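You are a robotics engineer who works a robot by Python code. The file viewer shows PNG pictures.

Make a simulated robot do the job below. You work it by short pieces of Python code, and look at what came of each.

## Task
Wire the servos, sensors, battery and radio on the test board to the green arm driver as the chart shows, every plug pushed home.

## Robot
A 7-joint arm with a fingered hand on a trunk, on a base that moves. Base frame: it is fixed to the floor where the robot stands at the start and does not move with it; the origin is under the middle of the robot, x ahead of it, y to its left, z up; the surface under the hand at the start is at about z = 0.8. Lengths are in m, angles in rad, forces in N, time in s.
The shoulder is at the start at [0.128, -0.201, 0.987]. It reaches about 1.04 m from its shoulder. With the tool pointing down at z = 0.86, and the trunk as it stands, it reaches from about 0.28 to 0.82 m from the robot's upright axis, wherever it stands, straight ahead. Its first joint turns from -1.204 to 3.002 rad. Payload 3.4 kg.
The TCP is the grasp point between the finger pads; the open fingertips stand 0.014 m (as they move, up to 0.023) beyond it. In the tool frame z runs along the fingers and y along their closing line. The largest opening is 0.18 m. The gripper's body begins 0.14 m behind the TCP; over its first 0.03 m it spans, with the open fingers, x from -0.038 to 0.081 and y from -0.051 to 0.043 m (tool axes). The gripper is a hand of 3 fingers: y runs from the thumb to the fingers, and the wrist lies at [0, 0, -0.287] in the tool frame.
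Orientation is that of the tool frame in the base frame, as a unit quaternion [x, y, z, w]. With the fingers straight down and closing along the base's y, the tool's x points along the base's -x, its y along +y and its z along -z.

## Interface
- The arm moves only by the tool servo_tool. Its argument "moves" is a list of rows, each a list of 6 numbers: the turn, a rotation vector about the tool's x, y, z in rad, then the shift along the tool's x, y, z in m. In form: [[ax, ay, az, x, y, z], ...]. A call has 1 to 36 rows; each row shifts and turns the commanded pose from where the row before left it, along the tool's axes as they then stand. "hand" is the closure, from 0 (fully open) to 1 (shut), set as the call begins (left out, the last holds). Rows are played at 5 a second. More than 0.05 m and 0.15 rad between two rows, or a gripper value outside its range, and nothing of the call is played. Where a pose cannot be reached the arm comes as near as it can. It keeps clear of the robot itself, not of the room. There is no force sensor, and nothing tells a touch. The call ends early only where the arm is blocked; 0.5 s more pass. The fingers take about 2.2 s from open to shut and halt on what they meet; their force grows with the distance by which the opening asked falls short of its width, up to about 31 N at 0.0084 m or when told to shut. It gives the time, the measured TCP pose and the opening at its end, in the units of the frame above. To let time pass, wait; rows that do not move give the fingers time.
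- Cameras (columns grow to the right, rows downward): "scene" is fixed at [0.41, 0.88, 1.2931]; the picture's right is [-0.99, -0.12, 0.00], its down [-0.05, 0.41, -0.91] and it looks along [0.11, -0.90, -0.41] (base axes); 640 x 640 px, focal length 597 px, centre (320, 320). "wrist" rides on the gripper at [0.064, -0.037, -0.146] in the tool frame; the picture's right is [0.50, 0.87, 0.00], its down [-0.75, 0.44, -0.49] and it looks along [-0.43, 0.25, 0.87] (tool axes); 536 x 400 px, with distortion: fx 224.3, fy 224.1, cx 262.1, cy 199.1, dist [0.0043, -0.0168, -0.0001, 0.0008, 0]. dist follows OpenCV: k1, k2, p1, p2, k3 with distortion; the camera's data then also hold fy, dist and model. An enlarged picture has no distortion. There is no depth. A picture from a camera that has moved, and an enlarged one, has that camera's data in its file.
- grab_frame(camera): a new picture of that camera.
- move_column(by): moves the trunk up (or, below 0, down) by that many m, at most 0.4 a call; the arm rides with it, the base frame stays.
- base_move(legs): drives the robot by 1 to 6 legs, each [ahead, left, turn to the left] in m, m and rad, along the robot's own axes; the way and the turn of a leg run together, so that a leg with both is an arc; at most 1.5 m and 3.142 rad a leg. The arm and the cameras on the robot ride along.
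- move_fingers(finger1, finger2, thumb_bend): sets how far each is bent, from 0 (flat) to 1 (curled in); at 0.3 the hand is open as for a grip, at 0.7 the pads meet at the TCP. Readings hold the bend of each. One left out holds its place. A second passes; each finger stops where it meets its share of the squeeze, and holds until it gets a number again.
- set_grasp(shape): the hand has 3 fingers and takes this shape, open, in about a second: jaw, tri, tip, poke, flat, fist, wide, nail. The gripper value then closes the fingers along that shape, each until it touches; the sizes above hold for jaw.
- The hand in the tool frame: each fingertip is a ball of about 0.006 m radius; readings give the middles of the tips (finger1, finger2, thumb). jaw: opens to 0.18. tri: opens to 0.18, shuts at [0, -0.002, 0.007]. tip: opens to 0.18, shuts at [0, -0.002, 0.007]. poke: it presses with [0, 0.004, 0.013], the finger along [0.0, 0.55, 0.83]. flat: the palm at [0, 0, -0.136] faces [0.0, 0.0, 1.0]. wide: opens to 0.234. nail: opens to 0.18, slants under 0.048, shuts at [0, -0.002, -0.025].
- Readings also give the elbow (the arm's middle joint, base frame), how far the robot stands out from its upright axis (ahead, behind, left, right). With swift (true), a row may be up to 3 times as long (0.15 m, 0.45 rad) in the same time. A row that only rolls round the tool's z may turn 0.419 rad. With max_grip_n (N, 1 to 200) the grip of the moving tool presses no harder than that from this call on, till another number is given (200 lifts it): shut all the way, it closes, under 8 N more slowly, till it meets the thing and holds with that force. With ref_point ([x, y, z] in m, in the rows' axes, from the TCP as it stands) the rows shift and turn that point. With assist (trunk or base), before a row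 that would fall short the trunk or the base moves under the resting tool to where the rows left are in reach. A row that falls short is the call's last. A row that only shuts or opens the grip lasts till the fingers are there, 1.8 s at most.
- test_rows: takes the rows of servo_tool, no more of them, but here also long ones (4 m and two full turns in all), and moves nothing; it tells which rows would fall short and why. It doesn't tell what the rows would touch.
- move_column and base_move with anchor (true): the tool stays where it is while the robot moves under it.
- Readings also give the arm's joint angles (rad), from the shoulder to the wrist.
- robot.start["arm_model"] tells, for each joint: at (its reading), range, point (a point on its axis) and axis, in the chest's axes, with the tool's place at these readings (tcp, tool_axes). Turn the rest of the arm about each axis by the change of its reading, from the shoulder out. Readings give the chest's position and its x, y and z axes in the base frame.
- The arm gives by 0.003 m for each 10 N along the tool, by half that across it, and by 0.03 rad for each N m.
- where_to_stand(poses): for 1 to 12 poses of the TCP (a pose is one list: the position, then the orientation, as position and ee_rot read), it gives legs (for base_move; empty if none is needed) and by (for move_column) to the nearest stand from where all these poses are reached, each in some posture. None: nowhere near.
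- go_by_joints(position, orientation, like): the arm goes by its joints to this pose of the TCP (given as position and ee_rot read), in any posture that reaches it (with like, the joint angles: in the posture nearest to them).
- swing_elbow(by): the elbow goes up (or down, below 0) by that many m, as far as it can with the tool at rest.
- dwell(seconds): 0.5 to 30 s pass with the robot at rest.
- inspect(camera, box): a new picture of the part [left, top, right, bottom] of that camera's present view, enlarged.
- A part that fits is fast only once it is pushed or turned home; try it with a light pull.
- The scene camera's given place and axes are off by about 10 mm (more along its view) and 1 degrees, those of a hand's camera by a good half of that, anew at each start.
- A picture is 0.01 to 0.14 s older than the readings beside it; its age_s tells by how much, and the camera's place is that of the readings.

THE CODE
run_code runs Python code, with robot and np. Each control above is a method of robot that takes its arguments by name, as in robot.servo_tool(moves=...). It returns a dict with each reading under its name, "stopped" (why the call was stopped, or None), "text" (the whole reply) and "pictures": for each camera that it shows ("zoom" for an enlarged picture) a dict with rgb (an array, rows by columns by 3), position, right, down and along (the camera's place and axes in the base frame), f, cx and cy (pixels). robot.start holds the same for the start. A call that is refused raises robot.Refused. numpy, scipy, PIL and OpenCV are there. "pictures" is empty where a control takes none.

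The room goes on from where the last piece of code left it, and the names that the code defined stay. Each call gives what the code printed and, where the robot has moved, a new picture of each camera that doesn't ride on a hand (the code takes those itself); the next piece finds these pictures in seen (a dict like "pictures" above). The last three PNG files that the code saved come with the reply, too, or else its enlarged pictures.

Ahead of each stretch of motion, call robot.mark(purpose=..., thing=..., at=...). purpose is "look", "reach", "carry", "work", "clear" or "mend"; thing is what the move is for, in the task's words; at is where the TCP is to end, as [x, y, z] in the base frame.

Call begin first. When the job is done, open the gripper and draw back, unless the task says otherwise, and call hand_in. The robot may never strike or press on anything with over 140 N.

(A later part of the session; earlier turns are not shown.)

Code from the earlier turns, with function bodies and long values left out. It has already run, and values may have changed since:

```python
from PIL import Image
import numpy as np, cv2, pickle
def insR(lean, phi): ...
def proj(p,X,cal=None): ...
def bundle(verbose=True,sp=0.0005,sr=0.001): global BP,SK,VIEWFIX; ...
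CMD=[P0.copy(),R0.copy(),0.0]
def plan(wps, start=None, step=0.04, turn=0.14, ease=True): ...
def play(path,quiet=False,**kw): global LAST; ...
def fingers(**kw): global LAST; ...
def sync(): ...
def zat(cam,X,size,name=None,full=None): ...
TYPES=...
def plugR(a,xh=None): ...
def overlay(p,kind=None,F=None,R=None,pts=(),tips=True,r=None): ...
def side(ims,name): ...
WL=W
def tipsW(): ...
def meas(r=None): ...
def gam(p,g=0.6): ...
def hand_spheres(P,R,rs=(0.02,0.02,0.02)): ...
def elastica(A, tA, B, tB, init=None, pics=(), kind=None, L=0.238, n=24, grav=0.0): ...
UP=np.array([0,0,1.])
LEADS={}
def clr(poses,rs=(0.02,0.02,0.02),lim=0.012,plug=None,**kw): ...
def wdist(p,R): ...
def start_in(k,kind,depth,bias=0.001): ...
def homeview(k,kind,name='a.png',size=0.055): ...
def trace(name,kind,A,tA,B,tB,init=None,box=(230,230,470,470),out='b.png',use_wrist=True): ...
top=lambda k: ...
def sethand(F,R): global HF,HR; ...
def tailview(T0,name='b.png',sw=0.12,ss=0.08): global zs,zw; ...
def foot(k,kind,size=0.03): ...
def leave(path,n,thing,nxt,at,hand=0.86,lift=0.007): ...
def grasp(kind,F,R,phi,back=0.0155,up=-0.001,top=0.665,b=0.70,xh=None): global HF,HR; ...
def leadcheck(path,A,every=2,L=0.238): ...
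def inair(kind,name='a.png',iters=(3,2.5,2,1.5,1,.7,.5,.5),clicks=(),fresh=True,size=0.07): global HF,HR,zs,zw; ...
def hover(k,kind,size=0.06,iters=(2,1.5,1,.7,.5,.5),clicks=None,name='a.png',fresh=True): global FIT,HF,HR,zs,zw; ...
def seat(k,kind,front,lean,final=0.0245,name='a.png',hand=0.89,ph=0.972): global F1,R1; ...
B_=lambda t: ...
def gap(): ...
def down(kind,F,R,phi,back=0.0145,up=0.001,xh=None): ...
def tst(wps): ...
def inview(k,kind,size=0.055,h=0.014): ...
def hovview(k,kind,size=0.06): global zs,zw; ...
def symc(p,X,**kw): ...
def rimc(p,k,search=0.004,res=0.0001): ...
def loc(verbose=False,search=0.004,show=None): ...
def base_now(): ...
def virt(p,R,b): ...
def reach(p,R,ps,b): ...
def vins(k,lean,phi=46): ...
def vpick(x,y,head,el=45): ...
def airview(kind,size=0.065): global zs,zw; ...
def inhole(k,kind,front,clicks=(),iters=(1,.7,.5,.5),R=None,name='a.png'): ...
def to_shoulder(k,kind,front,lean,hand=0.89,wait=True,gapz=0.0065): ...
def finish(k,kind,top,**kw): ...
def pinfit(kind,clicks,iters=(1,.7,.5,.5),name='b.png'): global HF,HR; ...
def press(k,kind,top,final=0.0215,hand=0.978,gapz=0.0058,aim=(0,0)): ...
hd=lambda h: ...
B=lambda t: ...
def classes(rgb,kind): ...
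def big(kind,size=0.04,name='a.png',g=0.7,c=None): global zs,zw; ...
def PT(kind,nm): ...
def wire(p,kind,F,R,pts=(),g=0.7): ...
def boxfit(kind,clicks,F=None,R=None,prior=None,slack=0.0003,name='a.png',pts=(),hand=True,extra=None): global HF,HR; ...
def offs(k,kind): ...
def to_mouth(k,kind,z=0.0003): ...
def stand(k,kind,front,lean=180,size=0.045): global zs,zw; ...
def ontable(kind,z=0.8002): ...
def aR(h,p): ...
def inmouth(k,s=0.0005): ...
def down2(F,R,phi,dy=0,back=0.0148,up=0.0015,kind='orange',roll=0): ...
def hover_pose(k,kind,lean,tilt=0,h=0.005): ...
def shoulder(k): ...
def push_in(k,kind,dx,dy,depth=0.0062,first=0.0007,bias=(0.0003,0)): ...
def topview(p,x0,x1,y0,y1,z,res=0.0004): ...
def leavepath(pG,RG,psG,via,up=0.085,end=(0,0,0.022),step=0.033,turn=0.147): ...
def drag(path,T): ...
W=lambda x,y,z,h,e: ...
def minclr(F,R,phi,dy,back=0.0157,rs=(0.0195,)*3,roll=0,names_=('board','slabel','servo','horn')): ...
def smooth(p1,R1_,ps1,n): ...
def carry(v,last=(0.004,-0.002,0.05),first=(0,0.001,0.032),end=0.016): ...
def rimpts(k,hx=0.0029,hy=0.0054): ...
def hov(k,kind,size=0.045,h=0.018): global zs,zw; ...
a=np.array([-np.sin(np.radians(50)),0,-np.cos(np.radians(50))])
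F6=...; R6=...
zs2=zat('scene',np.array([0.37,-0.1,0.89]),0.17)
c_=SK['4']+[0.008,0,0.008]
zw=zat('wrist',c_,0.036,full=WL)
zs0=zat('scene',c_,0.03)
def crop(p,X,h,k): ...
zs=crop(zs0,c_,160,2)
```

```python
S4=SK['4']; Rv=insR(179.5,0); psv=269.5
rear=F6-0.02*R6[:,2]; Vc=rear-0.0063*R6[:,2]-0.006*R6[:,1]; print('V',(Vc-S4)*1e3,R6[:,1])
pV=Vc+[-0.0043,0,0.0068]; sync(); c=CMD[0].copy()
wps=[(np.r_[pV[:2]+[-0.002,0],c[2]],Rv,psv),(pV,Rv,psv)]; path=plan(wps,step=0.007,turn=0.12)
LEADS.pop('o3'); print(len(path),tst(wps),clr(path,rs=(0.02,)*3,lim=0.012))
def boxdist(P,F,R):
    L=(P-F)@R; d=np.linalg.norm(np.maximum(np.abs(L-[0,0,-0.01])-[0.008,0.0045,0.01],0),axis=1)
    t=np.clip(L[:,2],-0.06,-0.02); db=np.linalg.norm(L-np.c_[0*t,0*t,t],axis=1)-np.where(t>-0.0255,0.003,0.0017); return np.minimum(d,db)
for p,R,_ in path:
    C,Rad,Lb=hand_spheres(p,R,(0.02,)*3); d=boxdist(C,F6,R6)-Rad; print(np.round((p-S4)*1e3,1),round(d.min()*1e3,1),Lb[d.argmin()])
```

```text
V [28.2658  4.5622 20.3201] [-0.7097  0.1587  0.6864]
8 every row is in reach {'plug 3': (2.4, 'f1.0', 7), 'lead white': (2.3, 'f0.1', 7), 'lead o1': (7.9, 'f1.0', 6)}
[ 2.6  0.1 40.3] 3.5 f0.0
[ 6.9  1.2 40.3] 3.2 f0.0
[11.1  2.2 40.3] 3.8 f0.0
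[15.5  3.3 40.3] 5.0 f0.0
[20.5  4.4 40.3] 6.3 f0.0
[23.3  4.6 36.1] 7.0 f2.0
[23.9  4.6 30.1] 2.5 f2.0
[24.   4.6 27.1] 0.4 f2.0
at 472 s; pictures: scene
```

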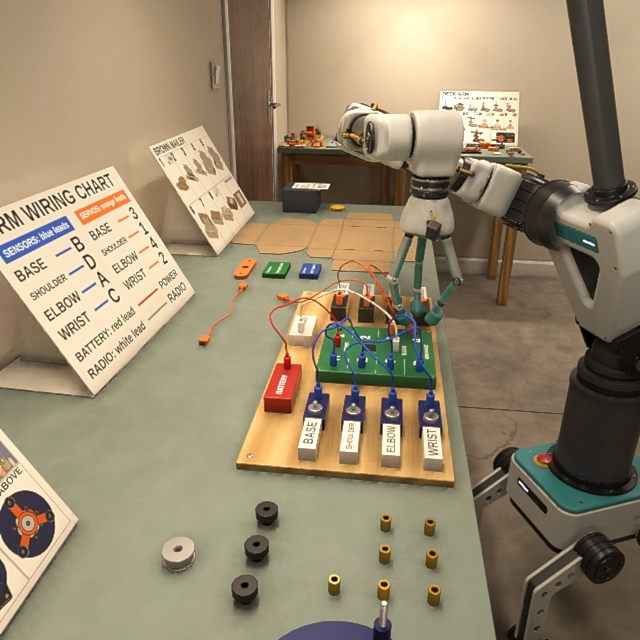

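```python
robot.mark(purpose='mend',thing='toppled orange plug in socket 4',at=pV.tolist())
wps=[(np.r_[pV[:2]+[-0.002,0],c[2]],Rv,psv),(pV+[0,0,0.0008],Rv,psv)]; play(plan(wps,step=0.007,turn=0.12),hand=0.848); loc(verbose=True)
def view4(c_=None,size=0.055):
    global zw,zs
    c_=S4+[0.012,0.002,0.014] if c_ is None else c_; zw=zat('wrist',c_,size,full=WL); zs=zat('scene',c_,0.04)
    side([overlay(gam(p,0.7),'orange',F6,R6,pts=list(rimpts('4',0.0032,0.0057)),tips=True) for p in (zw,zs)],'a.png'); side([gam(zw,0.6)['rgb'],gam(zs,0.6)['rgb']],'b.png')
    print('tips',np.round((tipsW()-S4)*1e3,1).tolist(),'in plug',np.round((tipsW()-F6)@R6*1e3,1).tolist())
view4()
```

```text
t 473.9 stop None p [ 0.3556 -0.0595  0.8629] err mm [-0.4 -0.7  0.5] (read [-1.6  1.3  0.2] ) mrad [-4.7  0.9 -5.3] q [ 2.27  0.36 -1.53  1.69 -1.25  1.68 -1.38]
   bend [0.64, 0.64, 0.64] tips [[17.0, 10.3, 8.3], [-16.9, 9.5, 8.4], [1.0, -20.3, 7.0]]
{'sWR': (np.float64(0.99), np.float64(0.75), np.float64(0.1)), '1': (np.float64(0.99), np.float64(0.61), np.float64(0.1)), '2': (np.float64(0.99), np.float64(0.51), np.float64(0.1)), '4': (np.float64(0.56), np.float64(-0.0), np.float64(3.5))}
fix [-0.1 -1.5 -0.8  2.1 -0.  -0.1] {'sWR': 0.04, '1': 0.06, '2': 0.02}
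  n 3 true err mm [-1.4  1.   0.4] front above [19.7  6.   8.1]
tips [[33.0, 22.4, 19.9], [31.8, -11.5, 19.9], [2.2, 6.8, 21.3]] in plug [[-17.5, -6.8, -32.0], [15.6, -11.3, -26.1], [-1.7, 13.5, -9.0]]
at 474 s; pictures: scene, a.png, b.png
```

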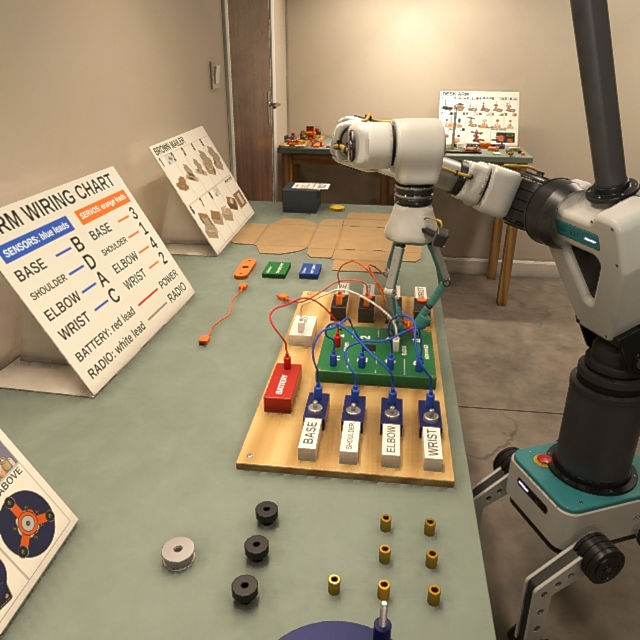

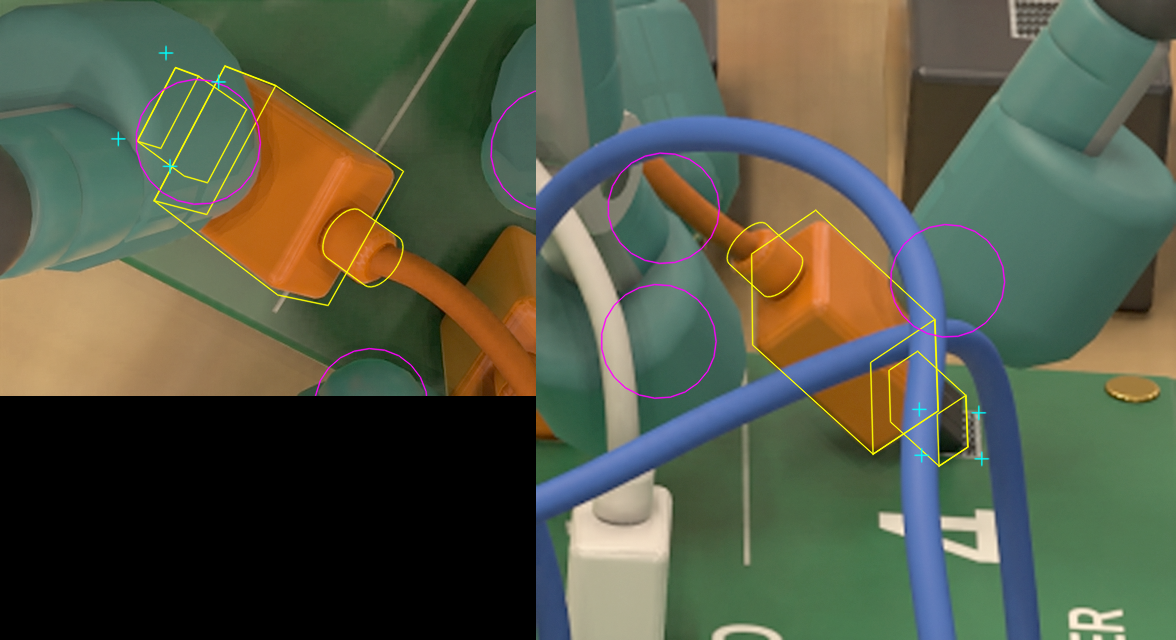

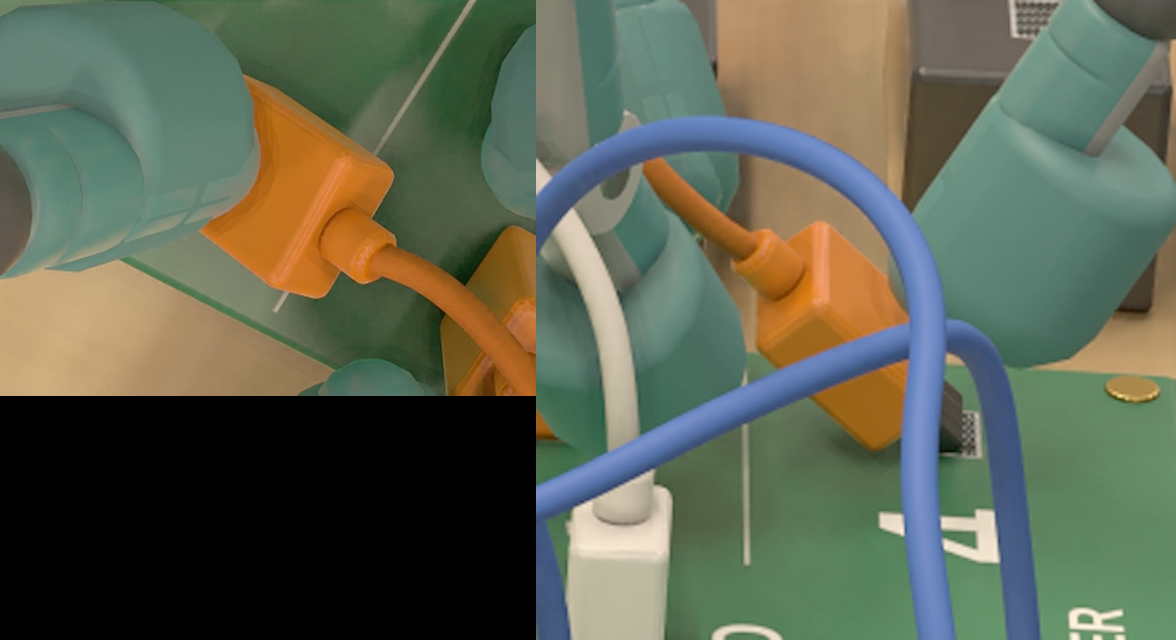

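```python
F6,R6=boxfit('orange',[('w','rt1',(346,152)),('w','rb1',(393,171)),('w','rt2',(270,283)),('w','rb2',(320,298)),('w','B',(380,261)),('s','rt2',(284,222)),('s','rt1',(284,309)),('s','rb1',(221,346)),('s','fb1',(340,450)),('s','B',(217,247)),('s',[0.004,0.0014,0.0073],(424,400)),('s',[-0.004,0.0014,0.0073],(426,445))],F=F6,R=R6,hand=False,name='a.png')
print((F6-S4)*1e3,'tip',(F6+0.0073*R6[:,2]-S4)*1e3,'rear',(F6-0.02*R6[:,2]-S4)*1e3)
P,R=meas()
for r in (0.0105,0.0095,0.0085,0.0075):
    T_=P+np.array([[0.866*r,0.5*r,0.0072],[-0.866*r,0.5*r,0.0072]])@R.T; print(r,np.round((T_-F6)@R6*1e3,1).tolist(),np.round((boxdist(T_,F6,R6)-0.006)*1e3,1))
for r in (0.02,0.018,0.016): T_=P+np.array([[0,-r,0.007]])@R.T; print(r,np.round((boxdist(T_,F6,R6)-0.006)*1e3,1))
```

```text
res mm [0.3 0.  0.6 0.2 0.8 0.6 0.2 0.2 0.3 0.2 0.1 0.3] off [ 0.2 -0.   0. ] F [ 0.3368 -0.0623  0.8399] head -166.7 pitch 44.2 x [-0.022 -0.968  0.25 ]
[4.8274 1.1114 5.499 ] tip [-0.2622 -0.0897  0.4054] rear [18.7713  4.4021 19.4538]
0.0105 [[-9.6, -3.5, -29.1], [8.0, -6.7, -26.0]] [2.5 0.4]
0.0095 [[-8.8, -3.3, -28.7], [7.2, -6.2, -25.8]] [1.7 0.1]
0.0085 [[-7.9, -3.1, -28.2], [6.3, -5.7, -25.6]] [ 0.8 -0.2]
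0.0075 [[-7.1, -2.9, -27.7], [5.5, -5.2, -25.4]] [-0.  -1.4]
0.02 [2.7]
0.018 [1.3]
0.016 [-0.2]
at 474 s; pictures: a.png
```

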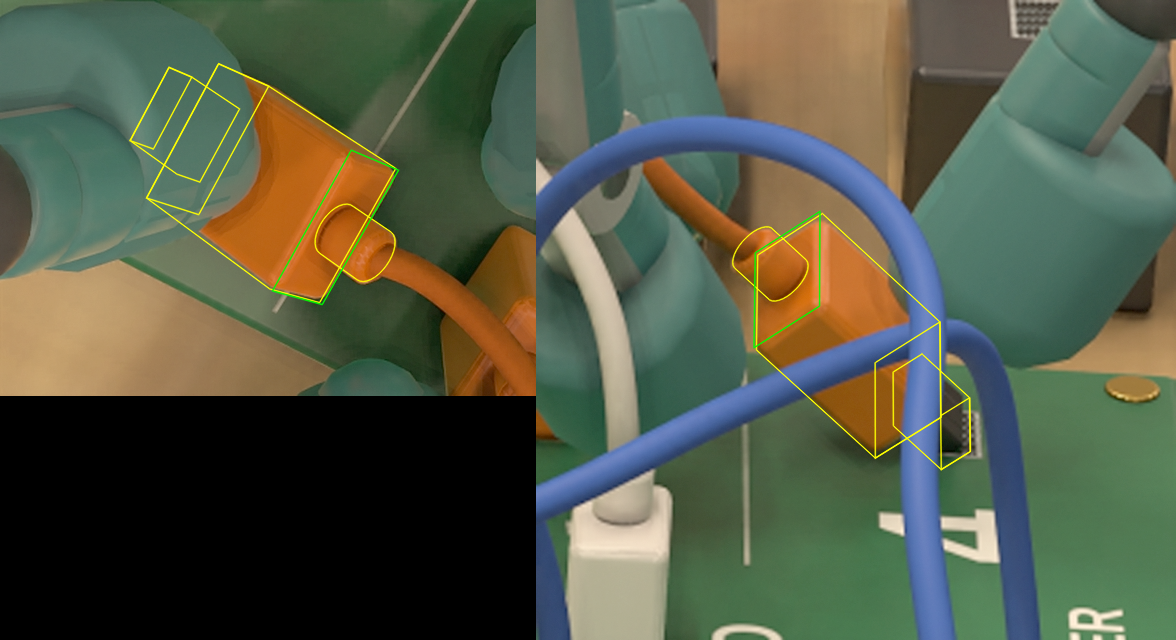

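```python
fingers(finger1=.688,finger2=.688,thumb_bend=.653); loc(); view4()
```

```text
t 474.8 stop None p [ 0.3555 -0.0595  0.8626] err mm [-0.5 -0.7  0.3] (read [-1.7  1.3 -0. ] ) mrad [-4.5  1.2 -5.9] q [ 2.27  0.36 -1.53  1.7  -1.25  1.68 -1.37]
   bend [0.68, 0.68, 0.65] tips [[8.6, 5.8, 7.4], [-10.5, 5.4, 6.9], [-0.2, -17.9, 6.5]]
  n 3 true err mm [-1.5  1.  -0.3] front above [19.6  6.   7.4]
tips [[28.4, 14.0, 20.2], [27.7, -5.0, 20.7], [4.5, 5.6, 21.2]] in plug [[-9.4, -4.5, -28.8], [9.3, -7.3, -25.6], [-0.4, 11.6, -11.5]]
at 475 s; pictures: scene, a.png, b.png
```

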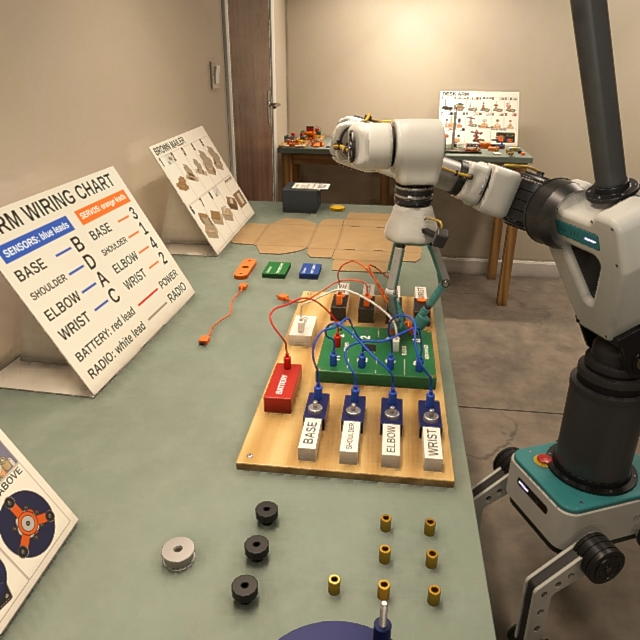

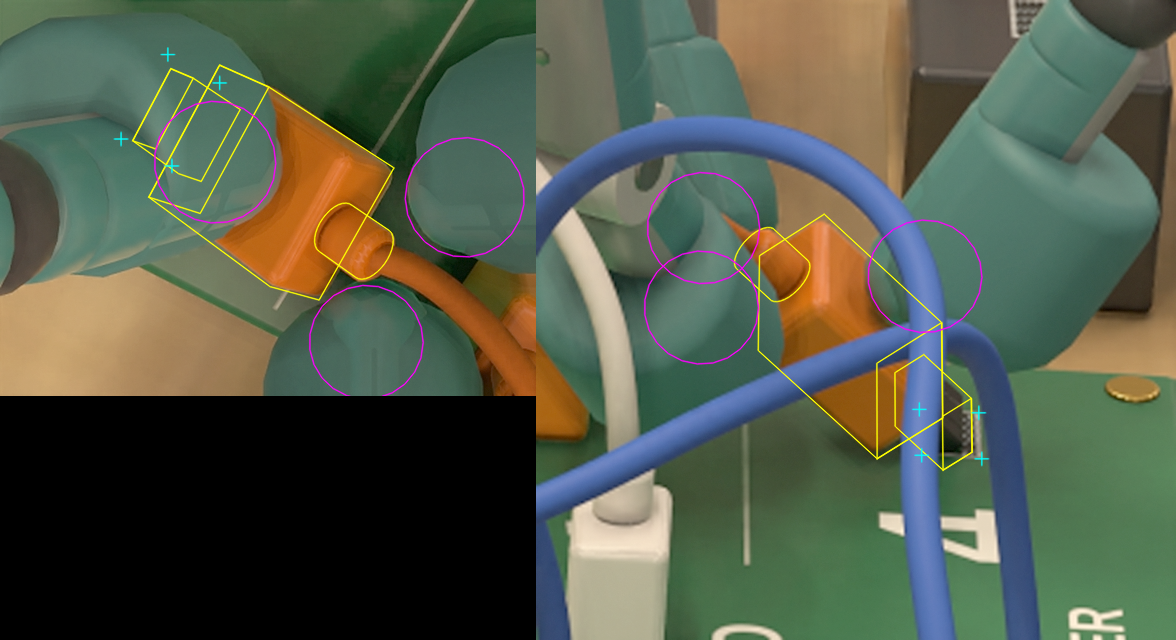

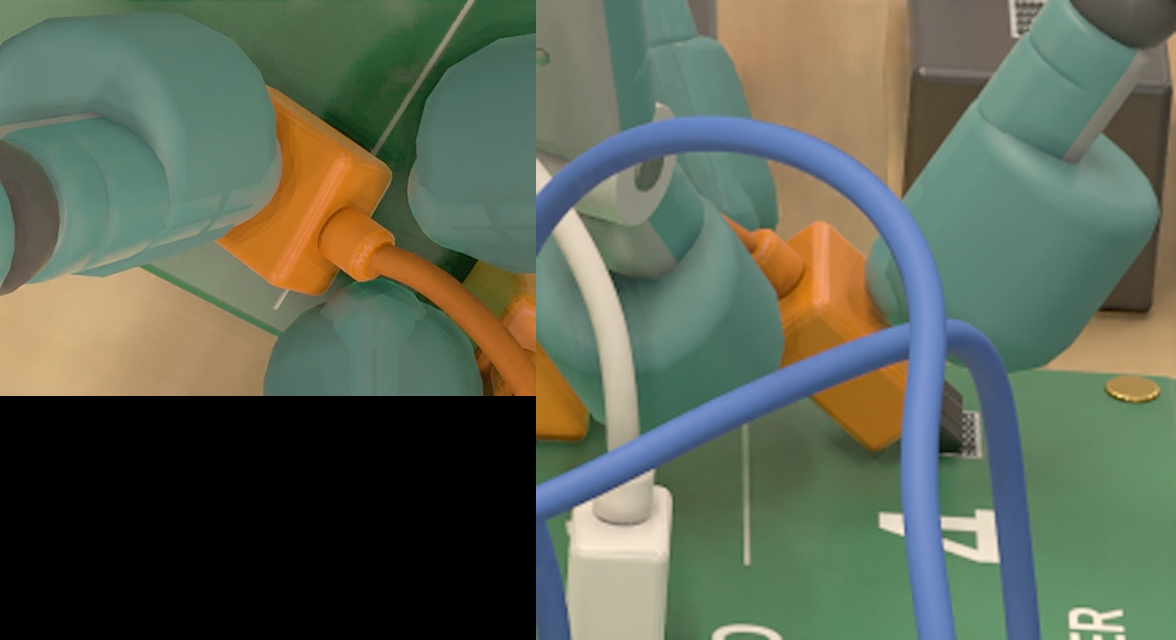

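```python
fingers(finger1=.700,finger2=.700,thumb_bend=.661); loc(); view4()
```

```text
t 476.1 stop None p [ 0.3553 -0.0595  0.8631] err mm [-0.6 -0.7  0.8] (read [-1.8  1.3  0.4] ) mrad [-4.8  1.7 -5.4] q [ 2.27  0.36 -1.53  1.69 -1.25  1.68 -1.38]
   bend [0.7, 0.7, 0.66] tips [[6.1, 3.1, 7.2], [-5.1, 3.3, 7.0], [0.4, -14.8, 7.3]]
  n 2 true err mm [-1.5  0.9  0.2] front above [19.6  5.9  7.9]
tips [[25.6, 11.5, 20.9], [25.6, 0.3, 21.1], [7.6, 6.1, 20.9]] in plug [[-6.6, -2.6, -26.9], [4.3, -4.6, -25.3], [-1.0, 9.3, -13.5]]
at 476 s; pictures: scene, a.png, b.png
```

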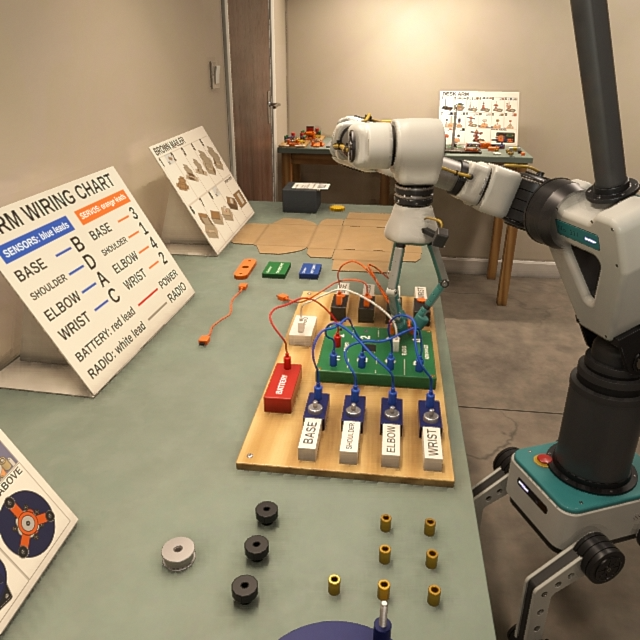

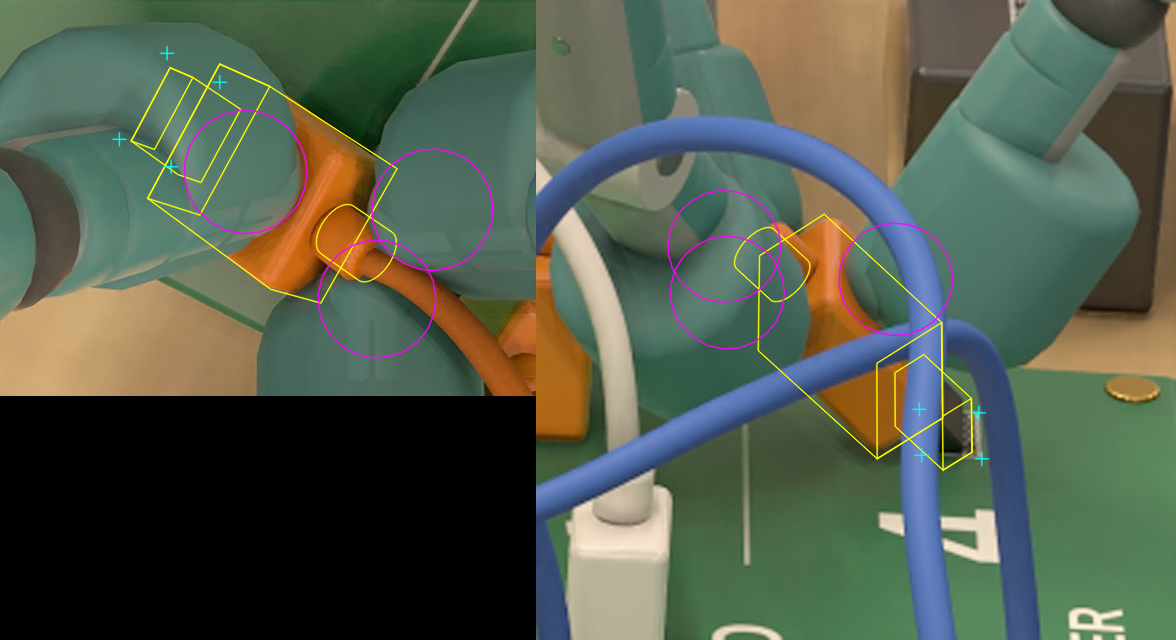

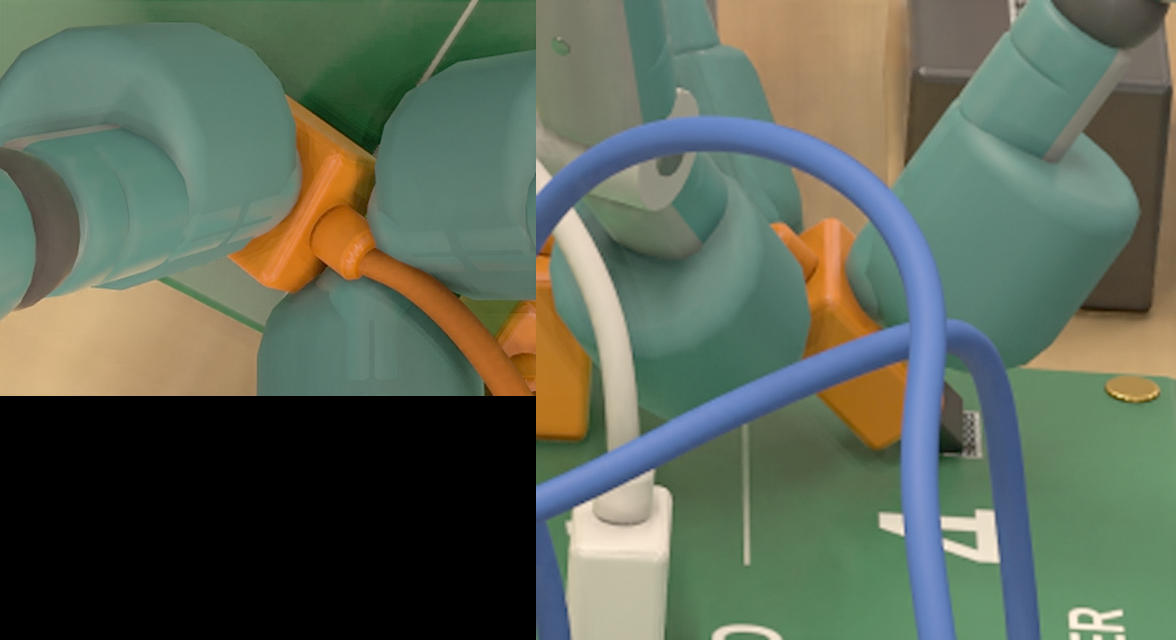

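```python
sync(); V0=tipsW()[:2].mean(0); piv=S4+np.array([-0.0003,0,0.0004]); d=V0-piv; a0=np.arctan2(d[0],d[2]); r0=np.hypot(d[0],d[2]); c=CMD[0].copy()
rows=[]
for da,dr,fy in ((2,0.0009,0.93),(7,0.0014,0.8),(13,0.0017,0.65),(18,0.0019,0.52),(21,0.002,0.45)):
    a=a0-np.radians(da); V=piv+[(r0-dr)*np.sin(a),d[1]*fy,(r0-dr)*np.cos(a)]; rows.append((c+V-V0,CMD[1],CMD[2]))
print(np.degrees(a0),r0,[np.round((r[0]-S4)*1e3,1).tolist() for r in rows])
robot.mark(purpose='mend',thing='toppled orange plug in socket 4',at=rows[-1][0].tolist())
play(rows); loc(); view4(S4+[0.007,0.001,0.016])
```

```text
51.48661669590602 0.03312832723226356 [[21.0, 5.0, 28.4], [18.7, 4.3, 30.1], [16.1, 3.4, 32.1], [13.7, 2.6, 33.6], [12.3, 2.2, 34.3]]
t 477.7 stop None p [ 0.3453 -0.0631  0.869 ] err mm [ 1.  -1.9  0.3] (read [ 0.2 -0.2 -0.8] ) mrad [ 0.6 -2.2 -0. ] q [ 2.28  0.36 -1.52  1.72 -1.24  1.69 -1.35]
   bend [0.7, 0.69, 0.66] tips [[5.3, 2.8, 6.0], [-8.4, 3.0, 7.2], [0.2, -15.8, 6.8]]
  n 2 true err mm [-0.1 -0.5 -0.9] front above [ 9.4  2.3 13.2]
tips [[15.0, 7.0, 27.5], [15.0, -6.7, 26.3], [-3.6, 2.2, 26.7]] in plug [[-0.4, 8.5, -23.4], [12.5, 5.2, -20.3], [4.5, 20.5, -9.1]]
at 478 s; pictures: scene, a.png, b.png
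```

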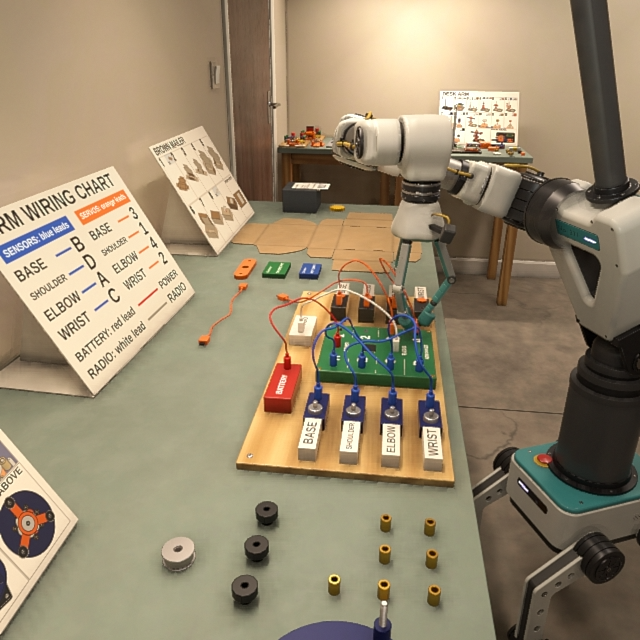

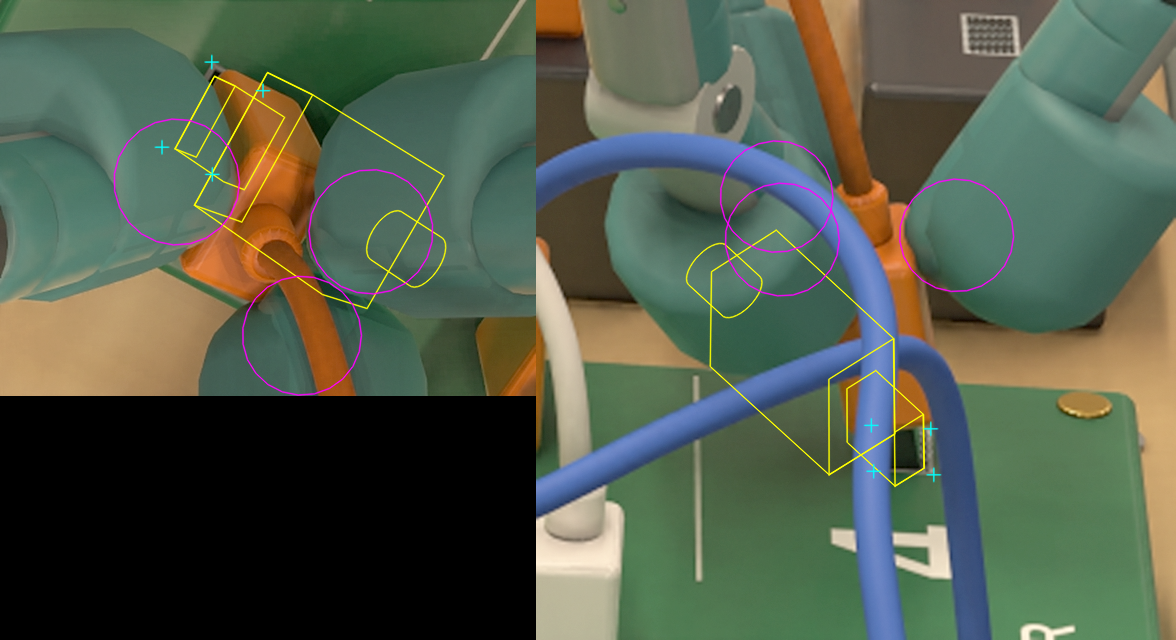

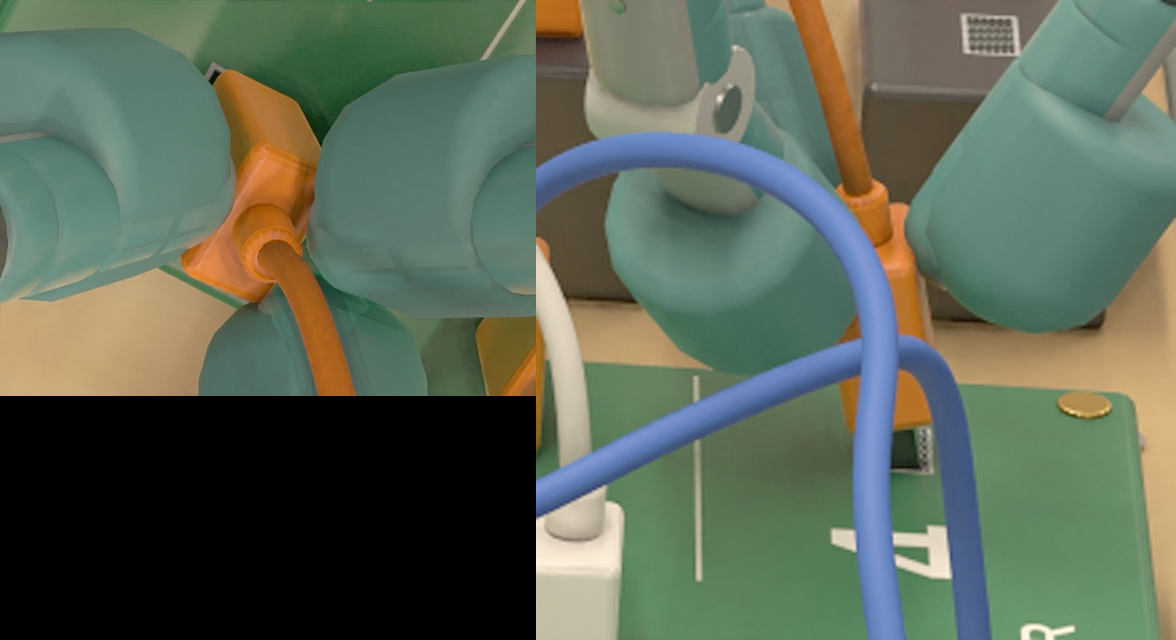

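```python
print(F6,R6, (F6-S4)*1e3)
view4()
```

```text
[ 0.3368 -0.0623  0.8399] [[-0.0217 -0.7166 -0.6972]
 [-0.968   0.1893 -0.1645]
 [ 0.2499  0.6713 -0.6977]] [4.8274 1.1114 5.499 ]
tips [[15.0, 7.0, 27.5], [15.0, -6.7, 26.3], [-3.6, 2.2, 26.7]] in plug [[-0.4, 8.5, -23.4], [12.5, 5.2, -20.3], [4.5, 20.5, -9.1]]
at 478 s; pictures: a.png, b.png
```

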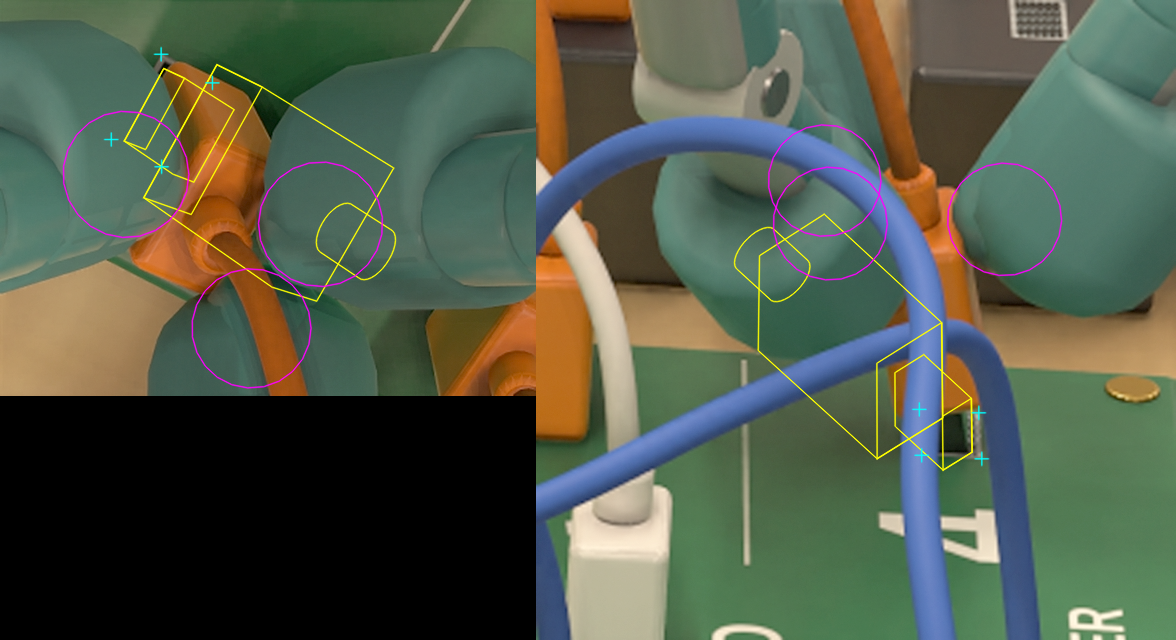

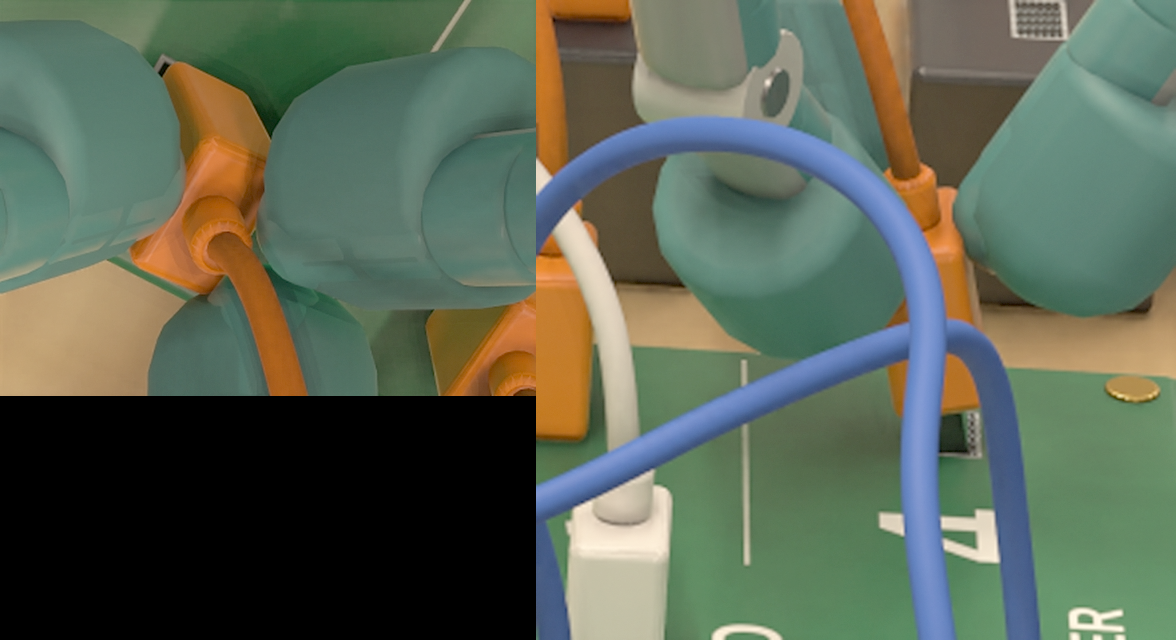

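```python
Rup=plugR([0,0,-1],[np.sin(BP[2]),-np.cos(BP[2]),0]); print(Rup)
cl=[('w','ft1',(172,62)),('w','rt1',(207,138)),('w','rt2',(130,255)),('w','rb2',(203,295)),('w','B',(218,248)),('s','ft1',(444,408)),('s','fb1',(361,415)),('s','rt1',(425,255)),('s','B',(375,173))]
F6,R6=boxfit('orange',cl,F=S4+[0.001,0,0.006],R=Rup,prior=inmouth('4',0.001),hand=False,slack=0.0006)
sh=shoulder('4'); print('in plug',np.round((tipsW()-F6)@R6*1e3,1).tolist()); print(TYPES['orange'])
```

```text
[[-0.0239 -0.9997  0.    ]
 [-0.9997  0.0239  0.    ]
 [ 0.      0.     -1.    ]]
res mm [0.3 0.4 1.  0.2 0.5 0.1 0.5 0.5 0.1] off [ 0.1 -0.   0.1] F [ 0.3335 -0.0633  0.8408] head -160.6 pitch 78.3 x [-0.027 -0.997  0.074]
front [1.5312 0.098  6.3317] shoulder [ 5.3624  1.4485 25.9148] tips [[15.0, 7.0, 27.5], [15.0, -6.7, 26.3], [-3.6, 2.2, 26.7]] tcp [12.1798  1.7395 33.4841]
in plug [[-5.7, -9.0, -23.8], [7.9, -9.8, -21.7], [-0.4, 9.0, -19.1]]
{'round': False, 'w': 0.016, 't': 0.009, 'L': 0.02, 'nw': 0.009, 'nt': 0.004, 'nl': 0.008}
at 478 s; pictures: a.png
```

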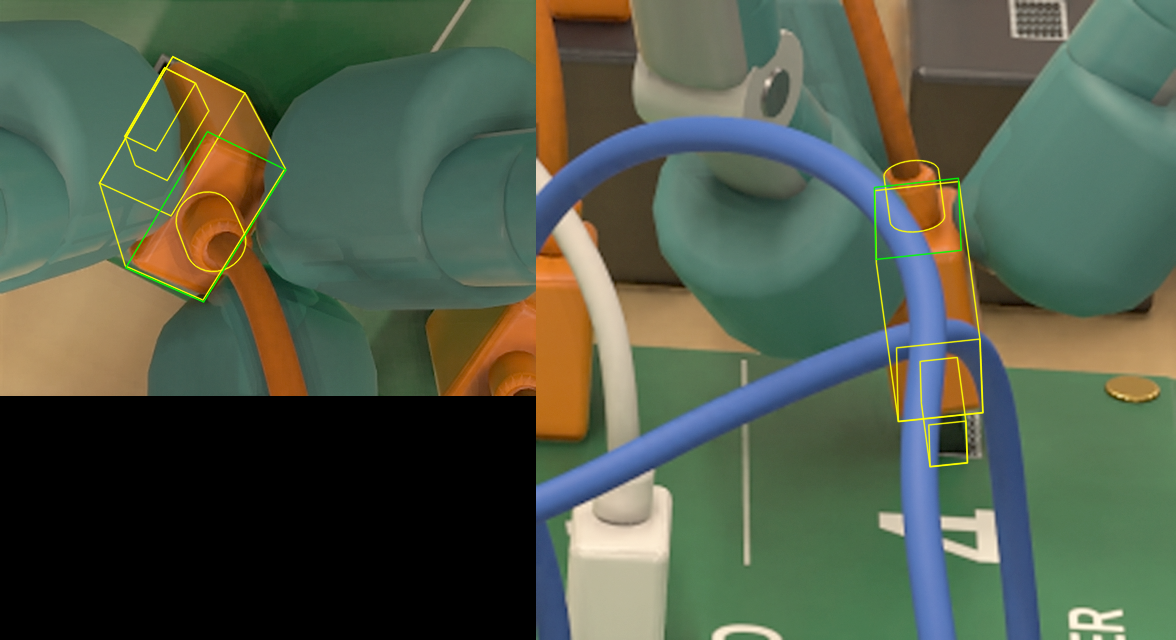

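```python
sync(); R_=CMD[1]; ps_=CMD[2]
robot.mark(purpose='mend',thing='orange plug in socket 4',at=list(S4+[0.005,0.0008,0.0392]))
play([(S4+np.array(d)*1e-3,R_,ps_) for d in [(11,1.5,35.2),(9,1.3,37.0),(7,1.0,38.4),(5,0.8,39.2)]])
loc(); view4(S4+[0.004,0.002,0.016])
```

```text
t 478.9 stop None p [ 0.3384 -0.0645  0.8745] err mm [ 1.4 -1.9  0.9] (read [ 1.  -0.3  1. ] ) mrad [-2.6 -1.4 -2.2] q [ 2.3   0.35 -1.53  1.73 -1.22  1.68 -1.34]
   bend [0.7, 0.7, 0.66] tips [[5.9, 2.4, 7.8], [-5.9, 3.0, 8.4], [0.6, -15.0, 7.1]]
  n 2 true err mm [ 0.8 -0.1  0.2] front above [ 3.   1.2 19.1]
tips [[8.3, 6.5, 31.6], [8.7, -5.3, 31.0], [-9.2, 1.5, 32.3]] in plug [[-4.7, -1.6, -26.4], [7.0, -2.6, -25.1], [0.8, 15.5, -23.5]]
at 479 s; pictures: scene, a.png, b.png
```

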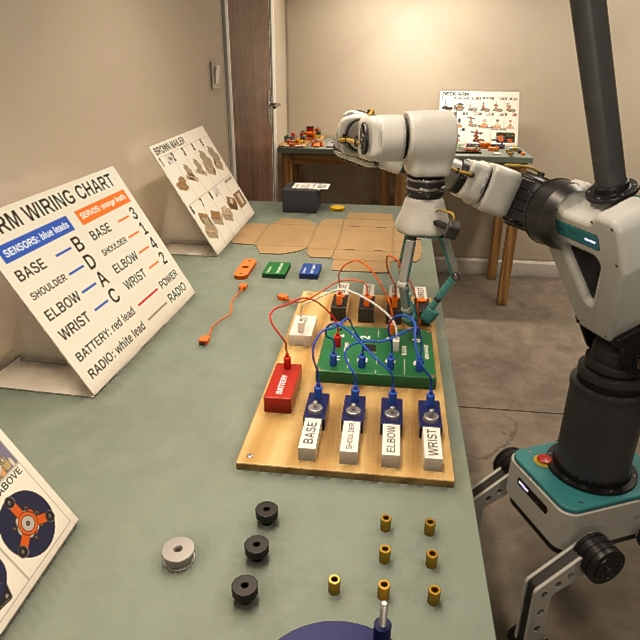

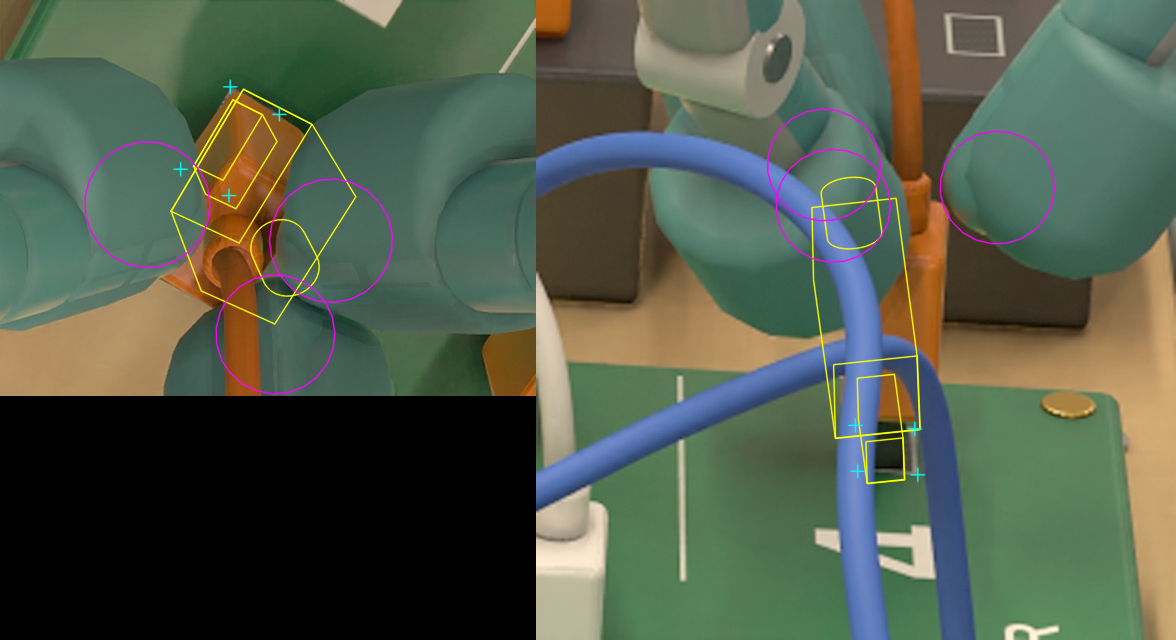

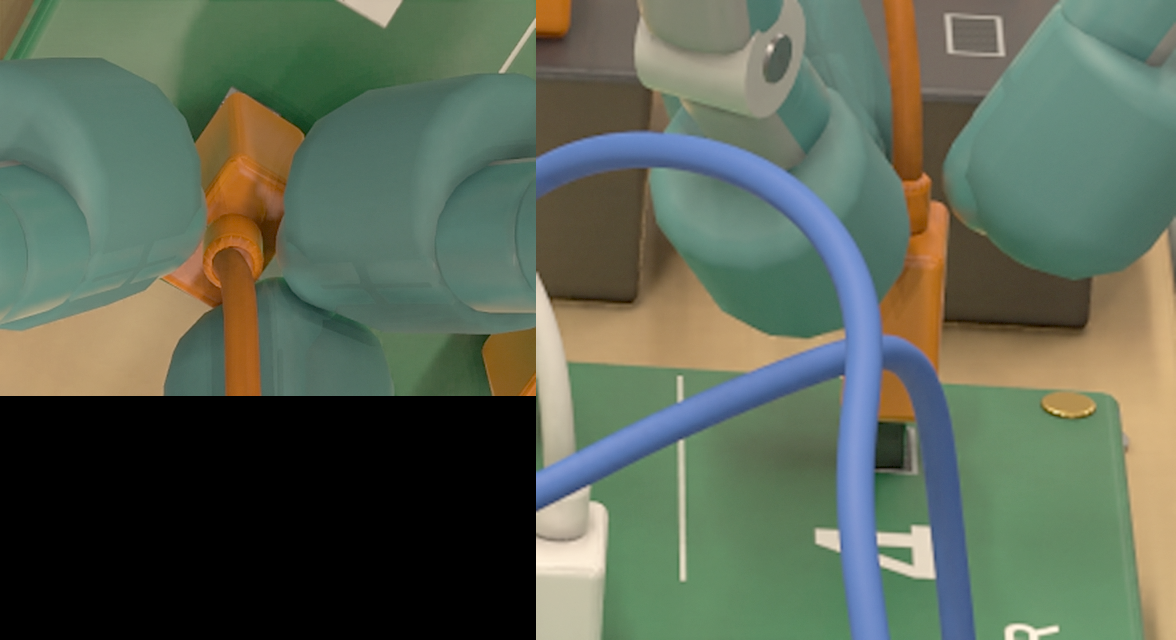

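```python
cl=[('w','ft1',(233,89)),('w','fb1',(305,132)),('w','rt1',(233,155)),('w','rt2',(162,278)),('w','rb2',(215,308)),('w','B',(233,268)),('s','ft1',(394,419)),('s','rt1',(409,258)),('s','rt2',(413,205)),('s','B',(372,184))]
F6,R6=boxfit('orange',cl,F=S4+[0.0,0,0.006],R=Rup,prior=inmouth('4',0.001),hand=False,slack=0.0006)
sh=shoulder('4'); print('in plug',np.round((tipsW()-F6)@R6*1e3,1).tolist())
```

```text
res mm [0.5 0.5 0.4 0.9 1.2 0.7 0.7 0.3 0.4 0.6] off [-0.6  0.  -0. ] F [ 0.3322 -0.0633  0.8411] head 136.4 pitch 89.0 x [-0.073 -0.997 -0.011]
front [0.239  0.113  6.6685] shoulder [ 0.4928 -0.1283 26.6654] tips [[8.3, 6.5, 31.6], [8.7, -5.3, 31.0], [-9.2, 1.5, 32.3]] tcp [ 5.788   0.689  39.3826]
in plug [[-7.3, -7.2, -24.9], [4.5, -8.5, -24.5], [-1.0, 9.9, -25.5]]
at 479 s; pictures: a.png
```

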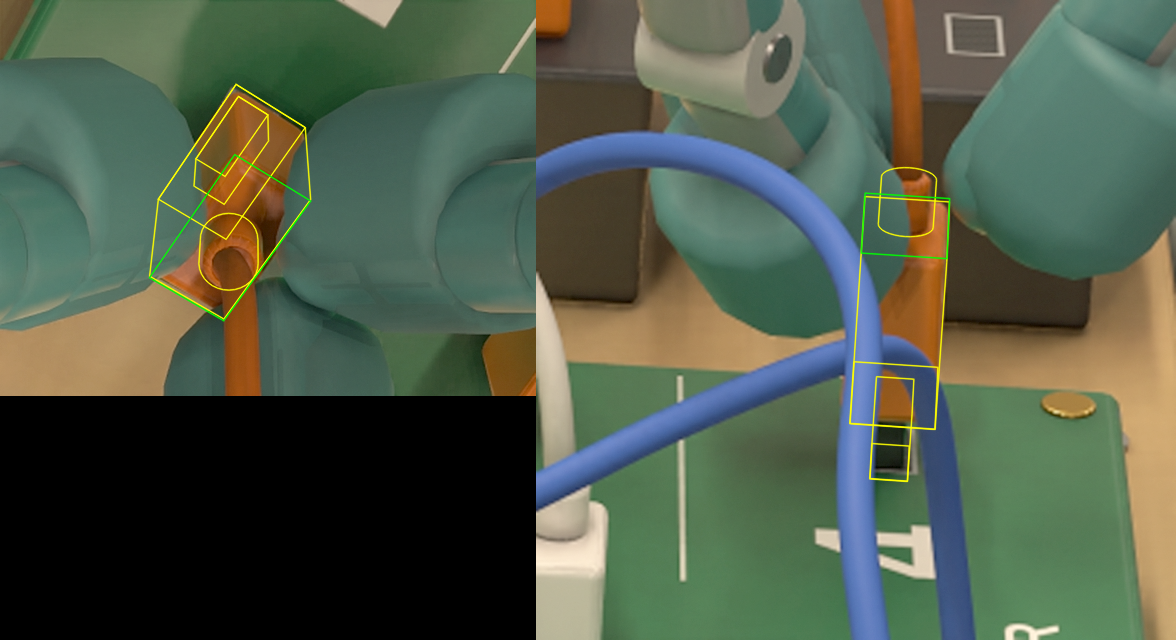

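```python
p=zat('scene',S4+[0,0,0.004],0.02); im=gam(p,0.45)
p2=zat('wrist',S4+[0,0,0.004],0.02,full=WL)
side([im['rgb'],overlay(im,'orange',F6,R6,pts=list(rimpts('4',0.0032,0.0057)),tips=False)],'a.png')
side([gam(p2,0.5)['rgb'],overlay(gam(p2,0.5),'orange',F6,R6,pts=list(rimpts('4',0.0032,0.0057)),tips=False)],'b.png')
```

```text
at 479 s; pictures: a.png, b.png
```

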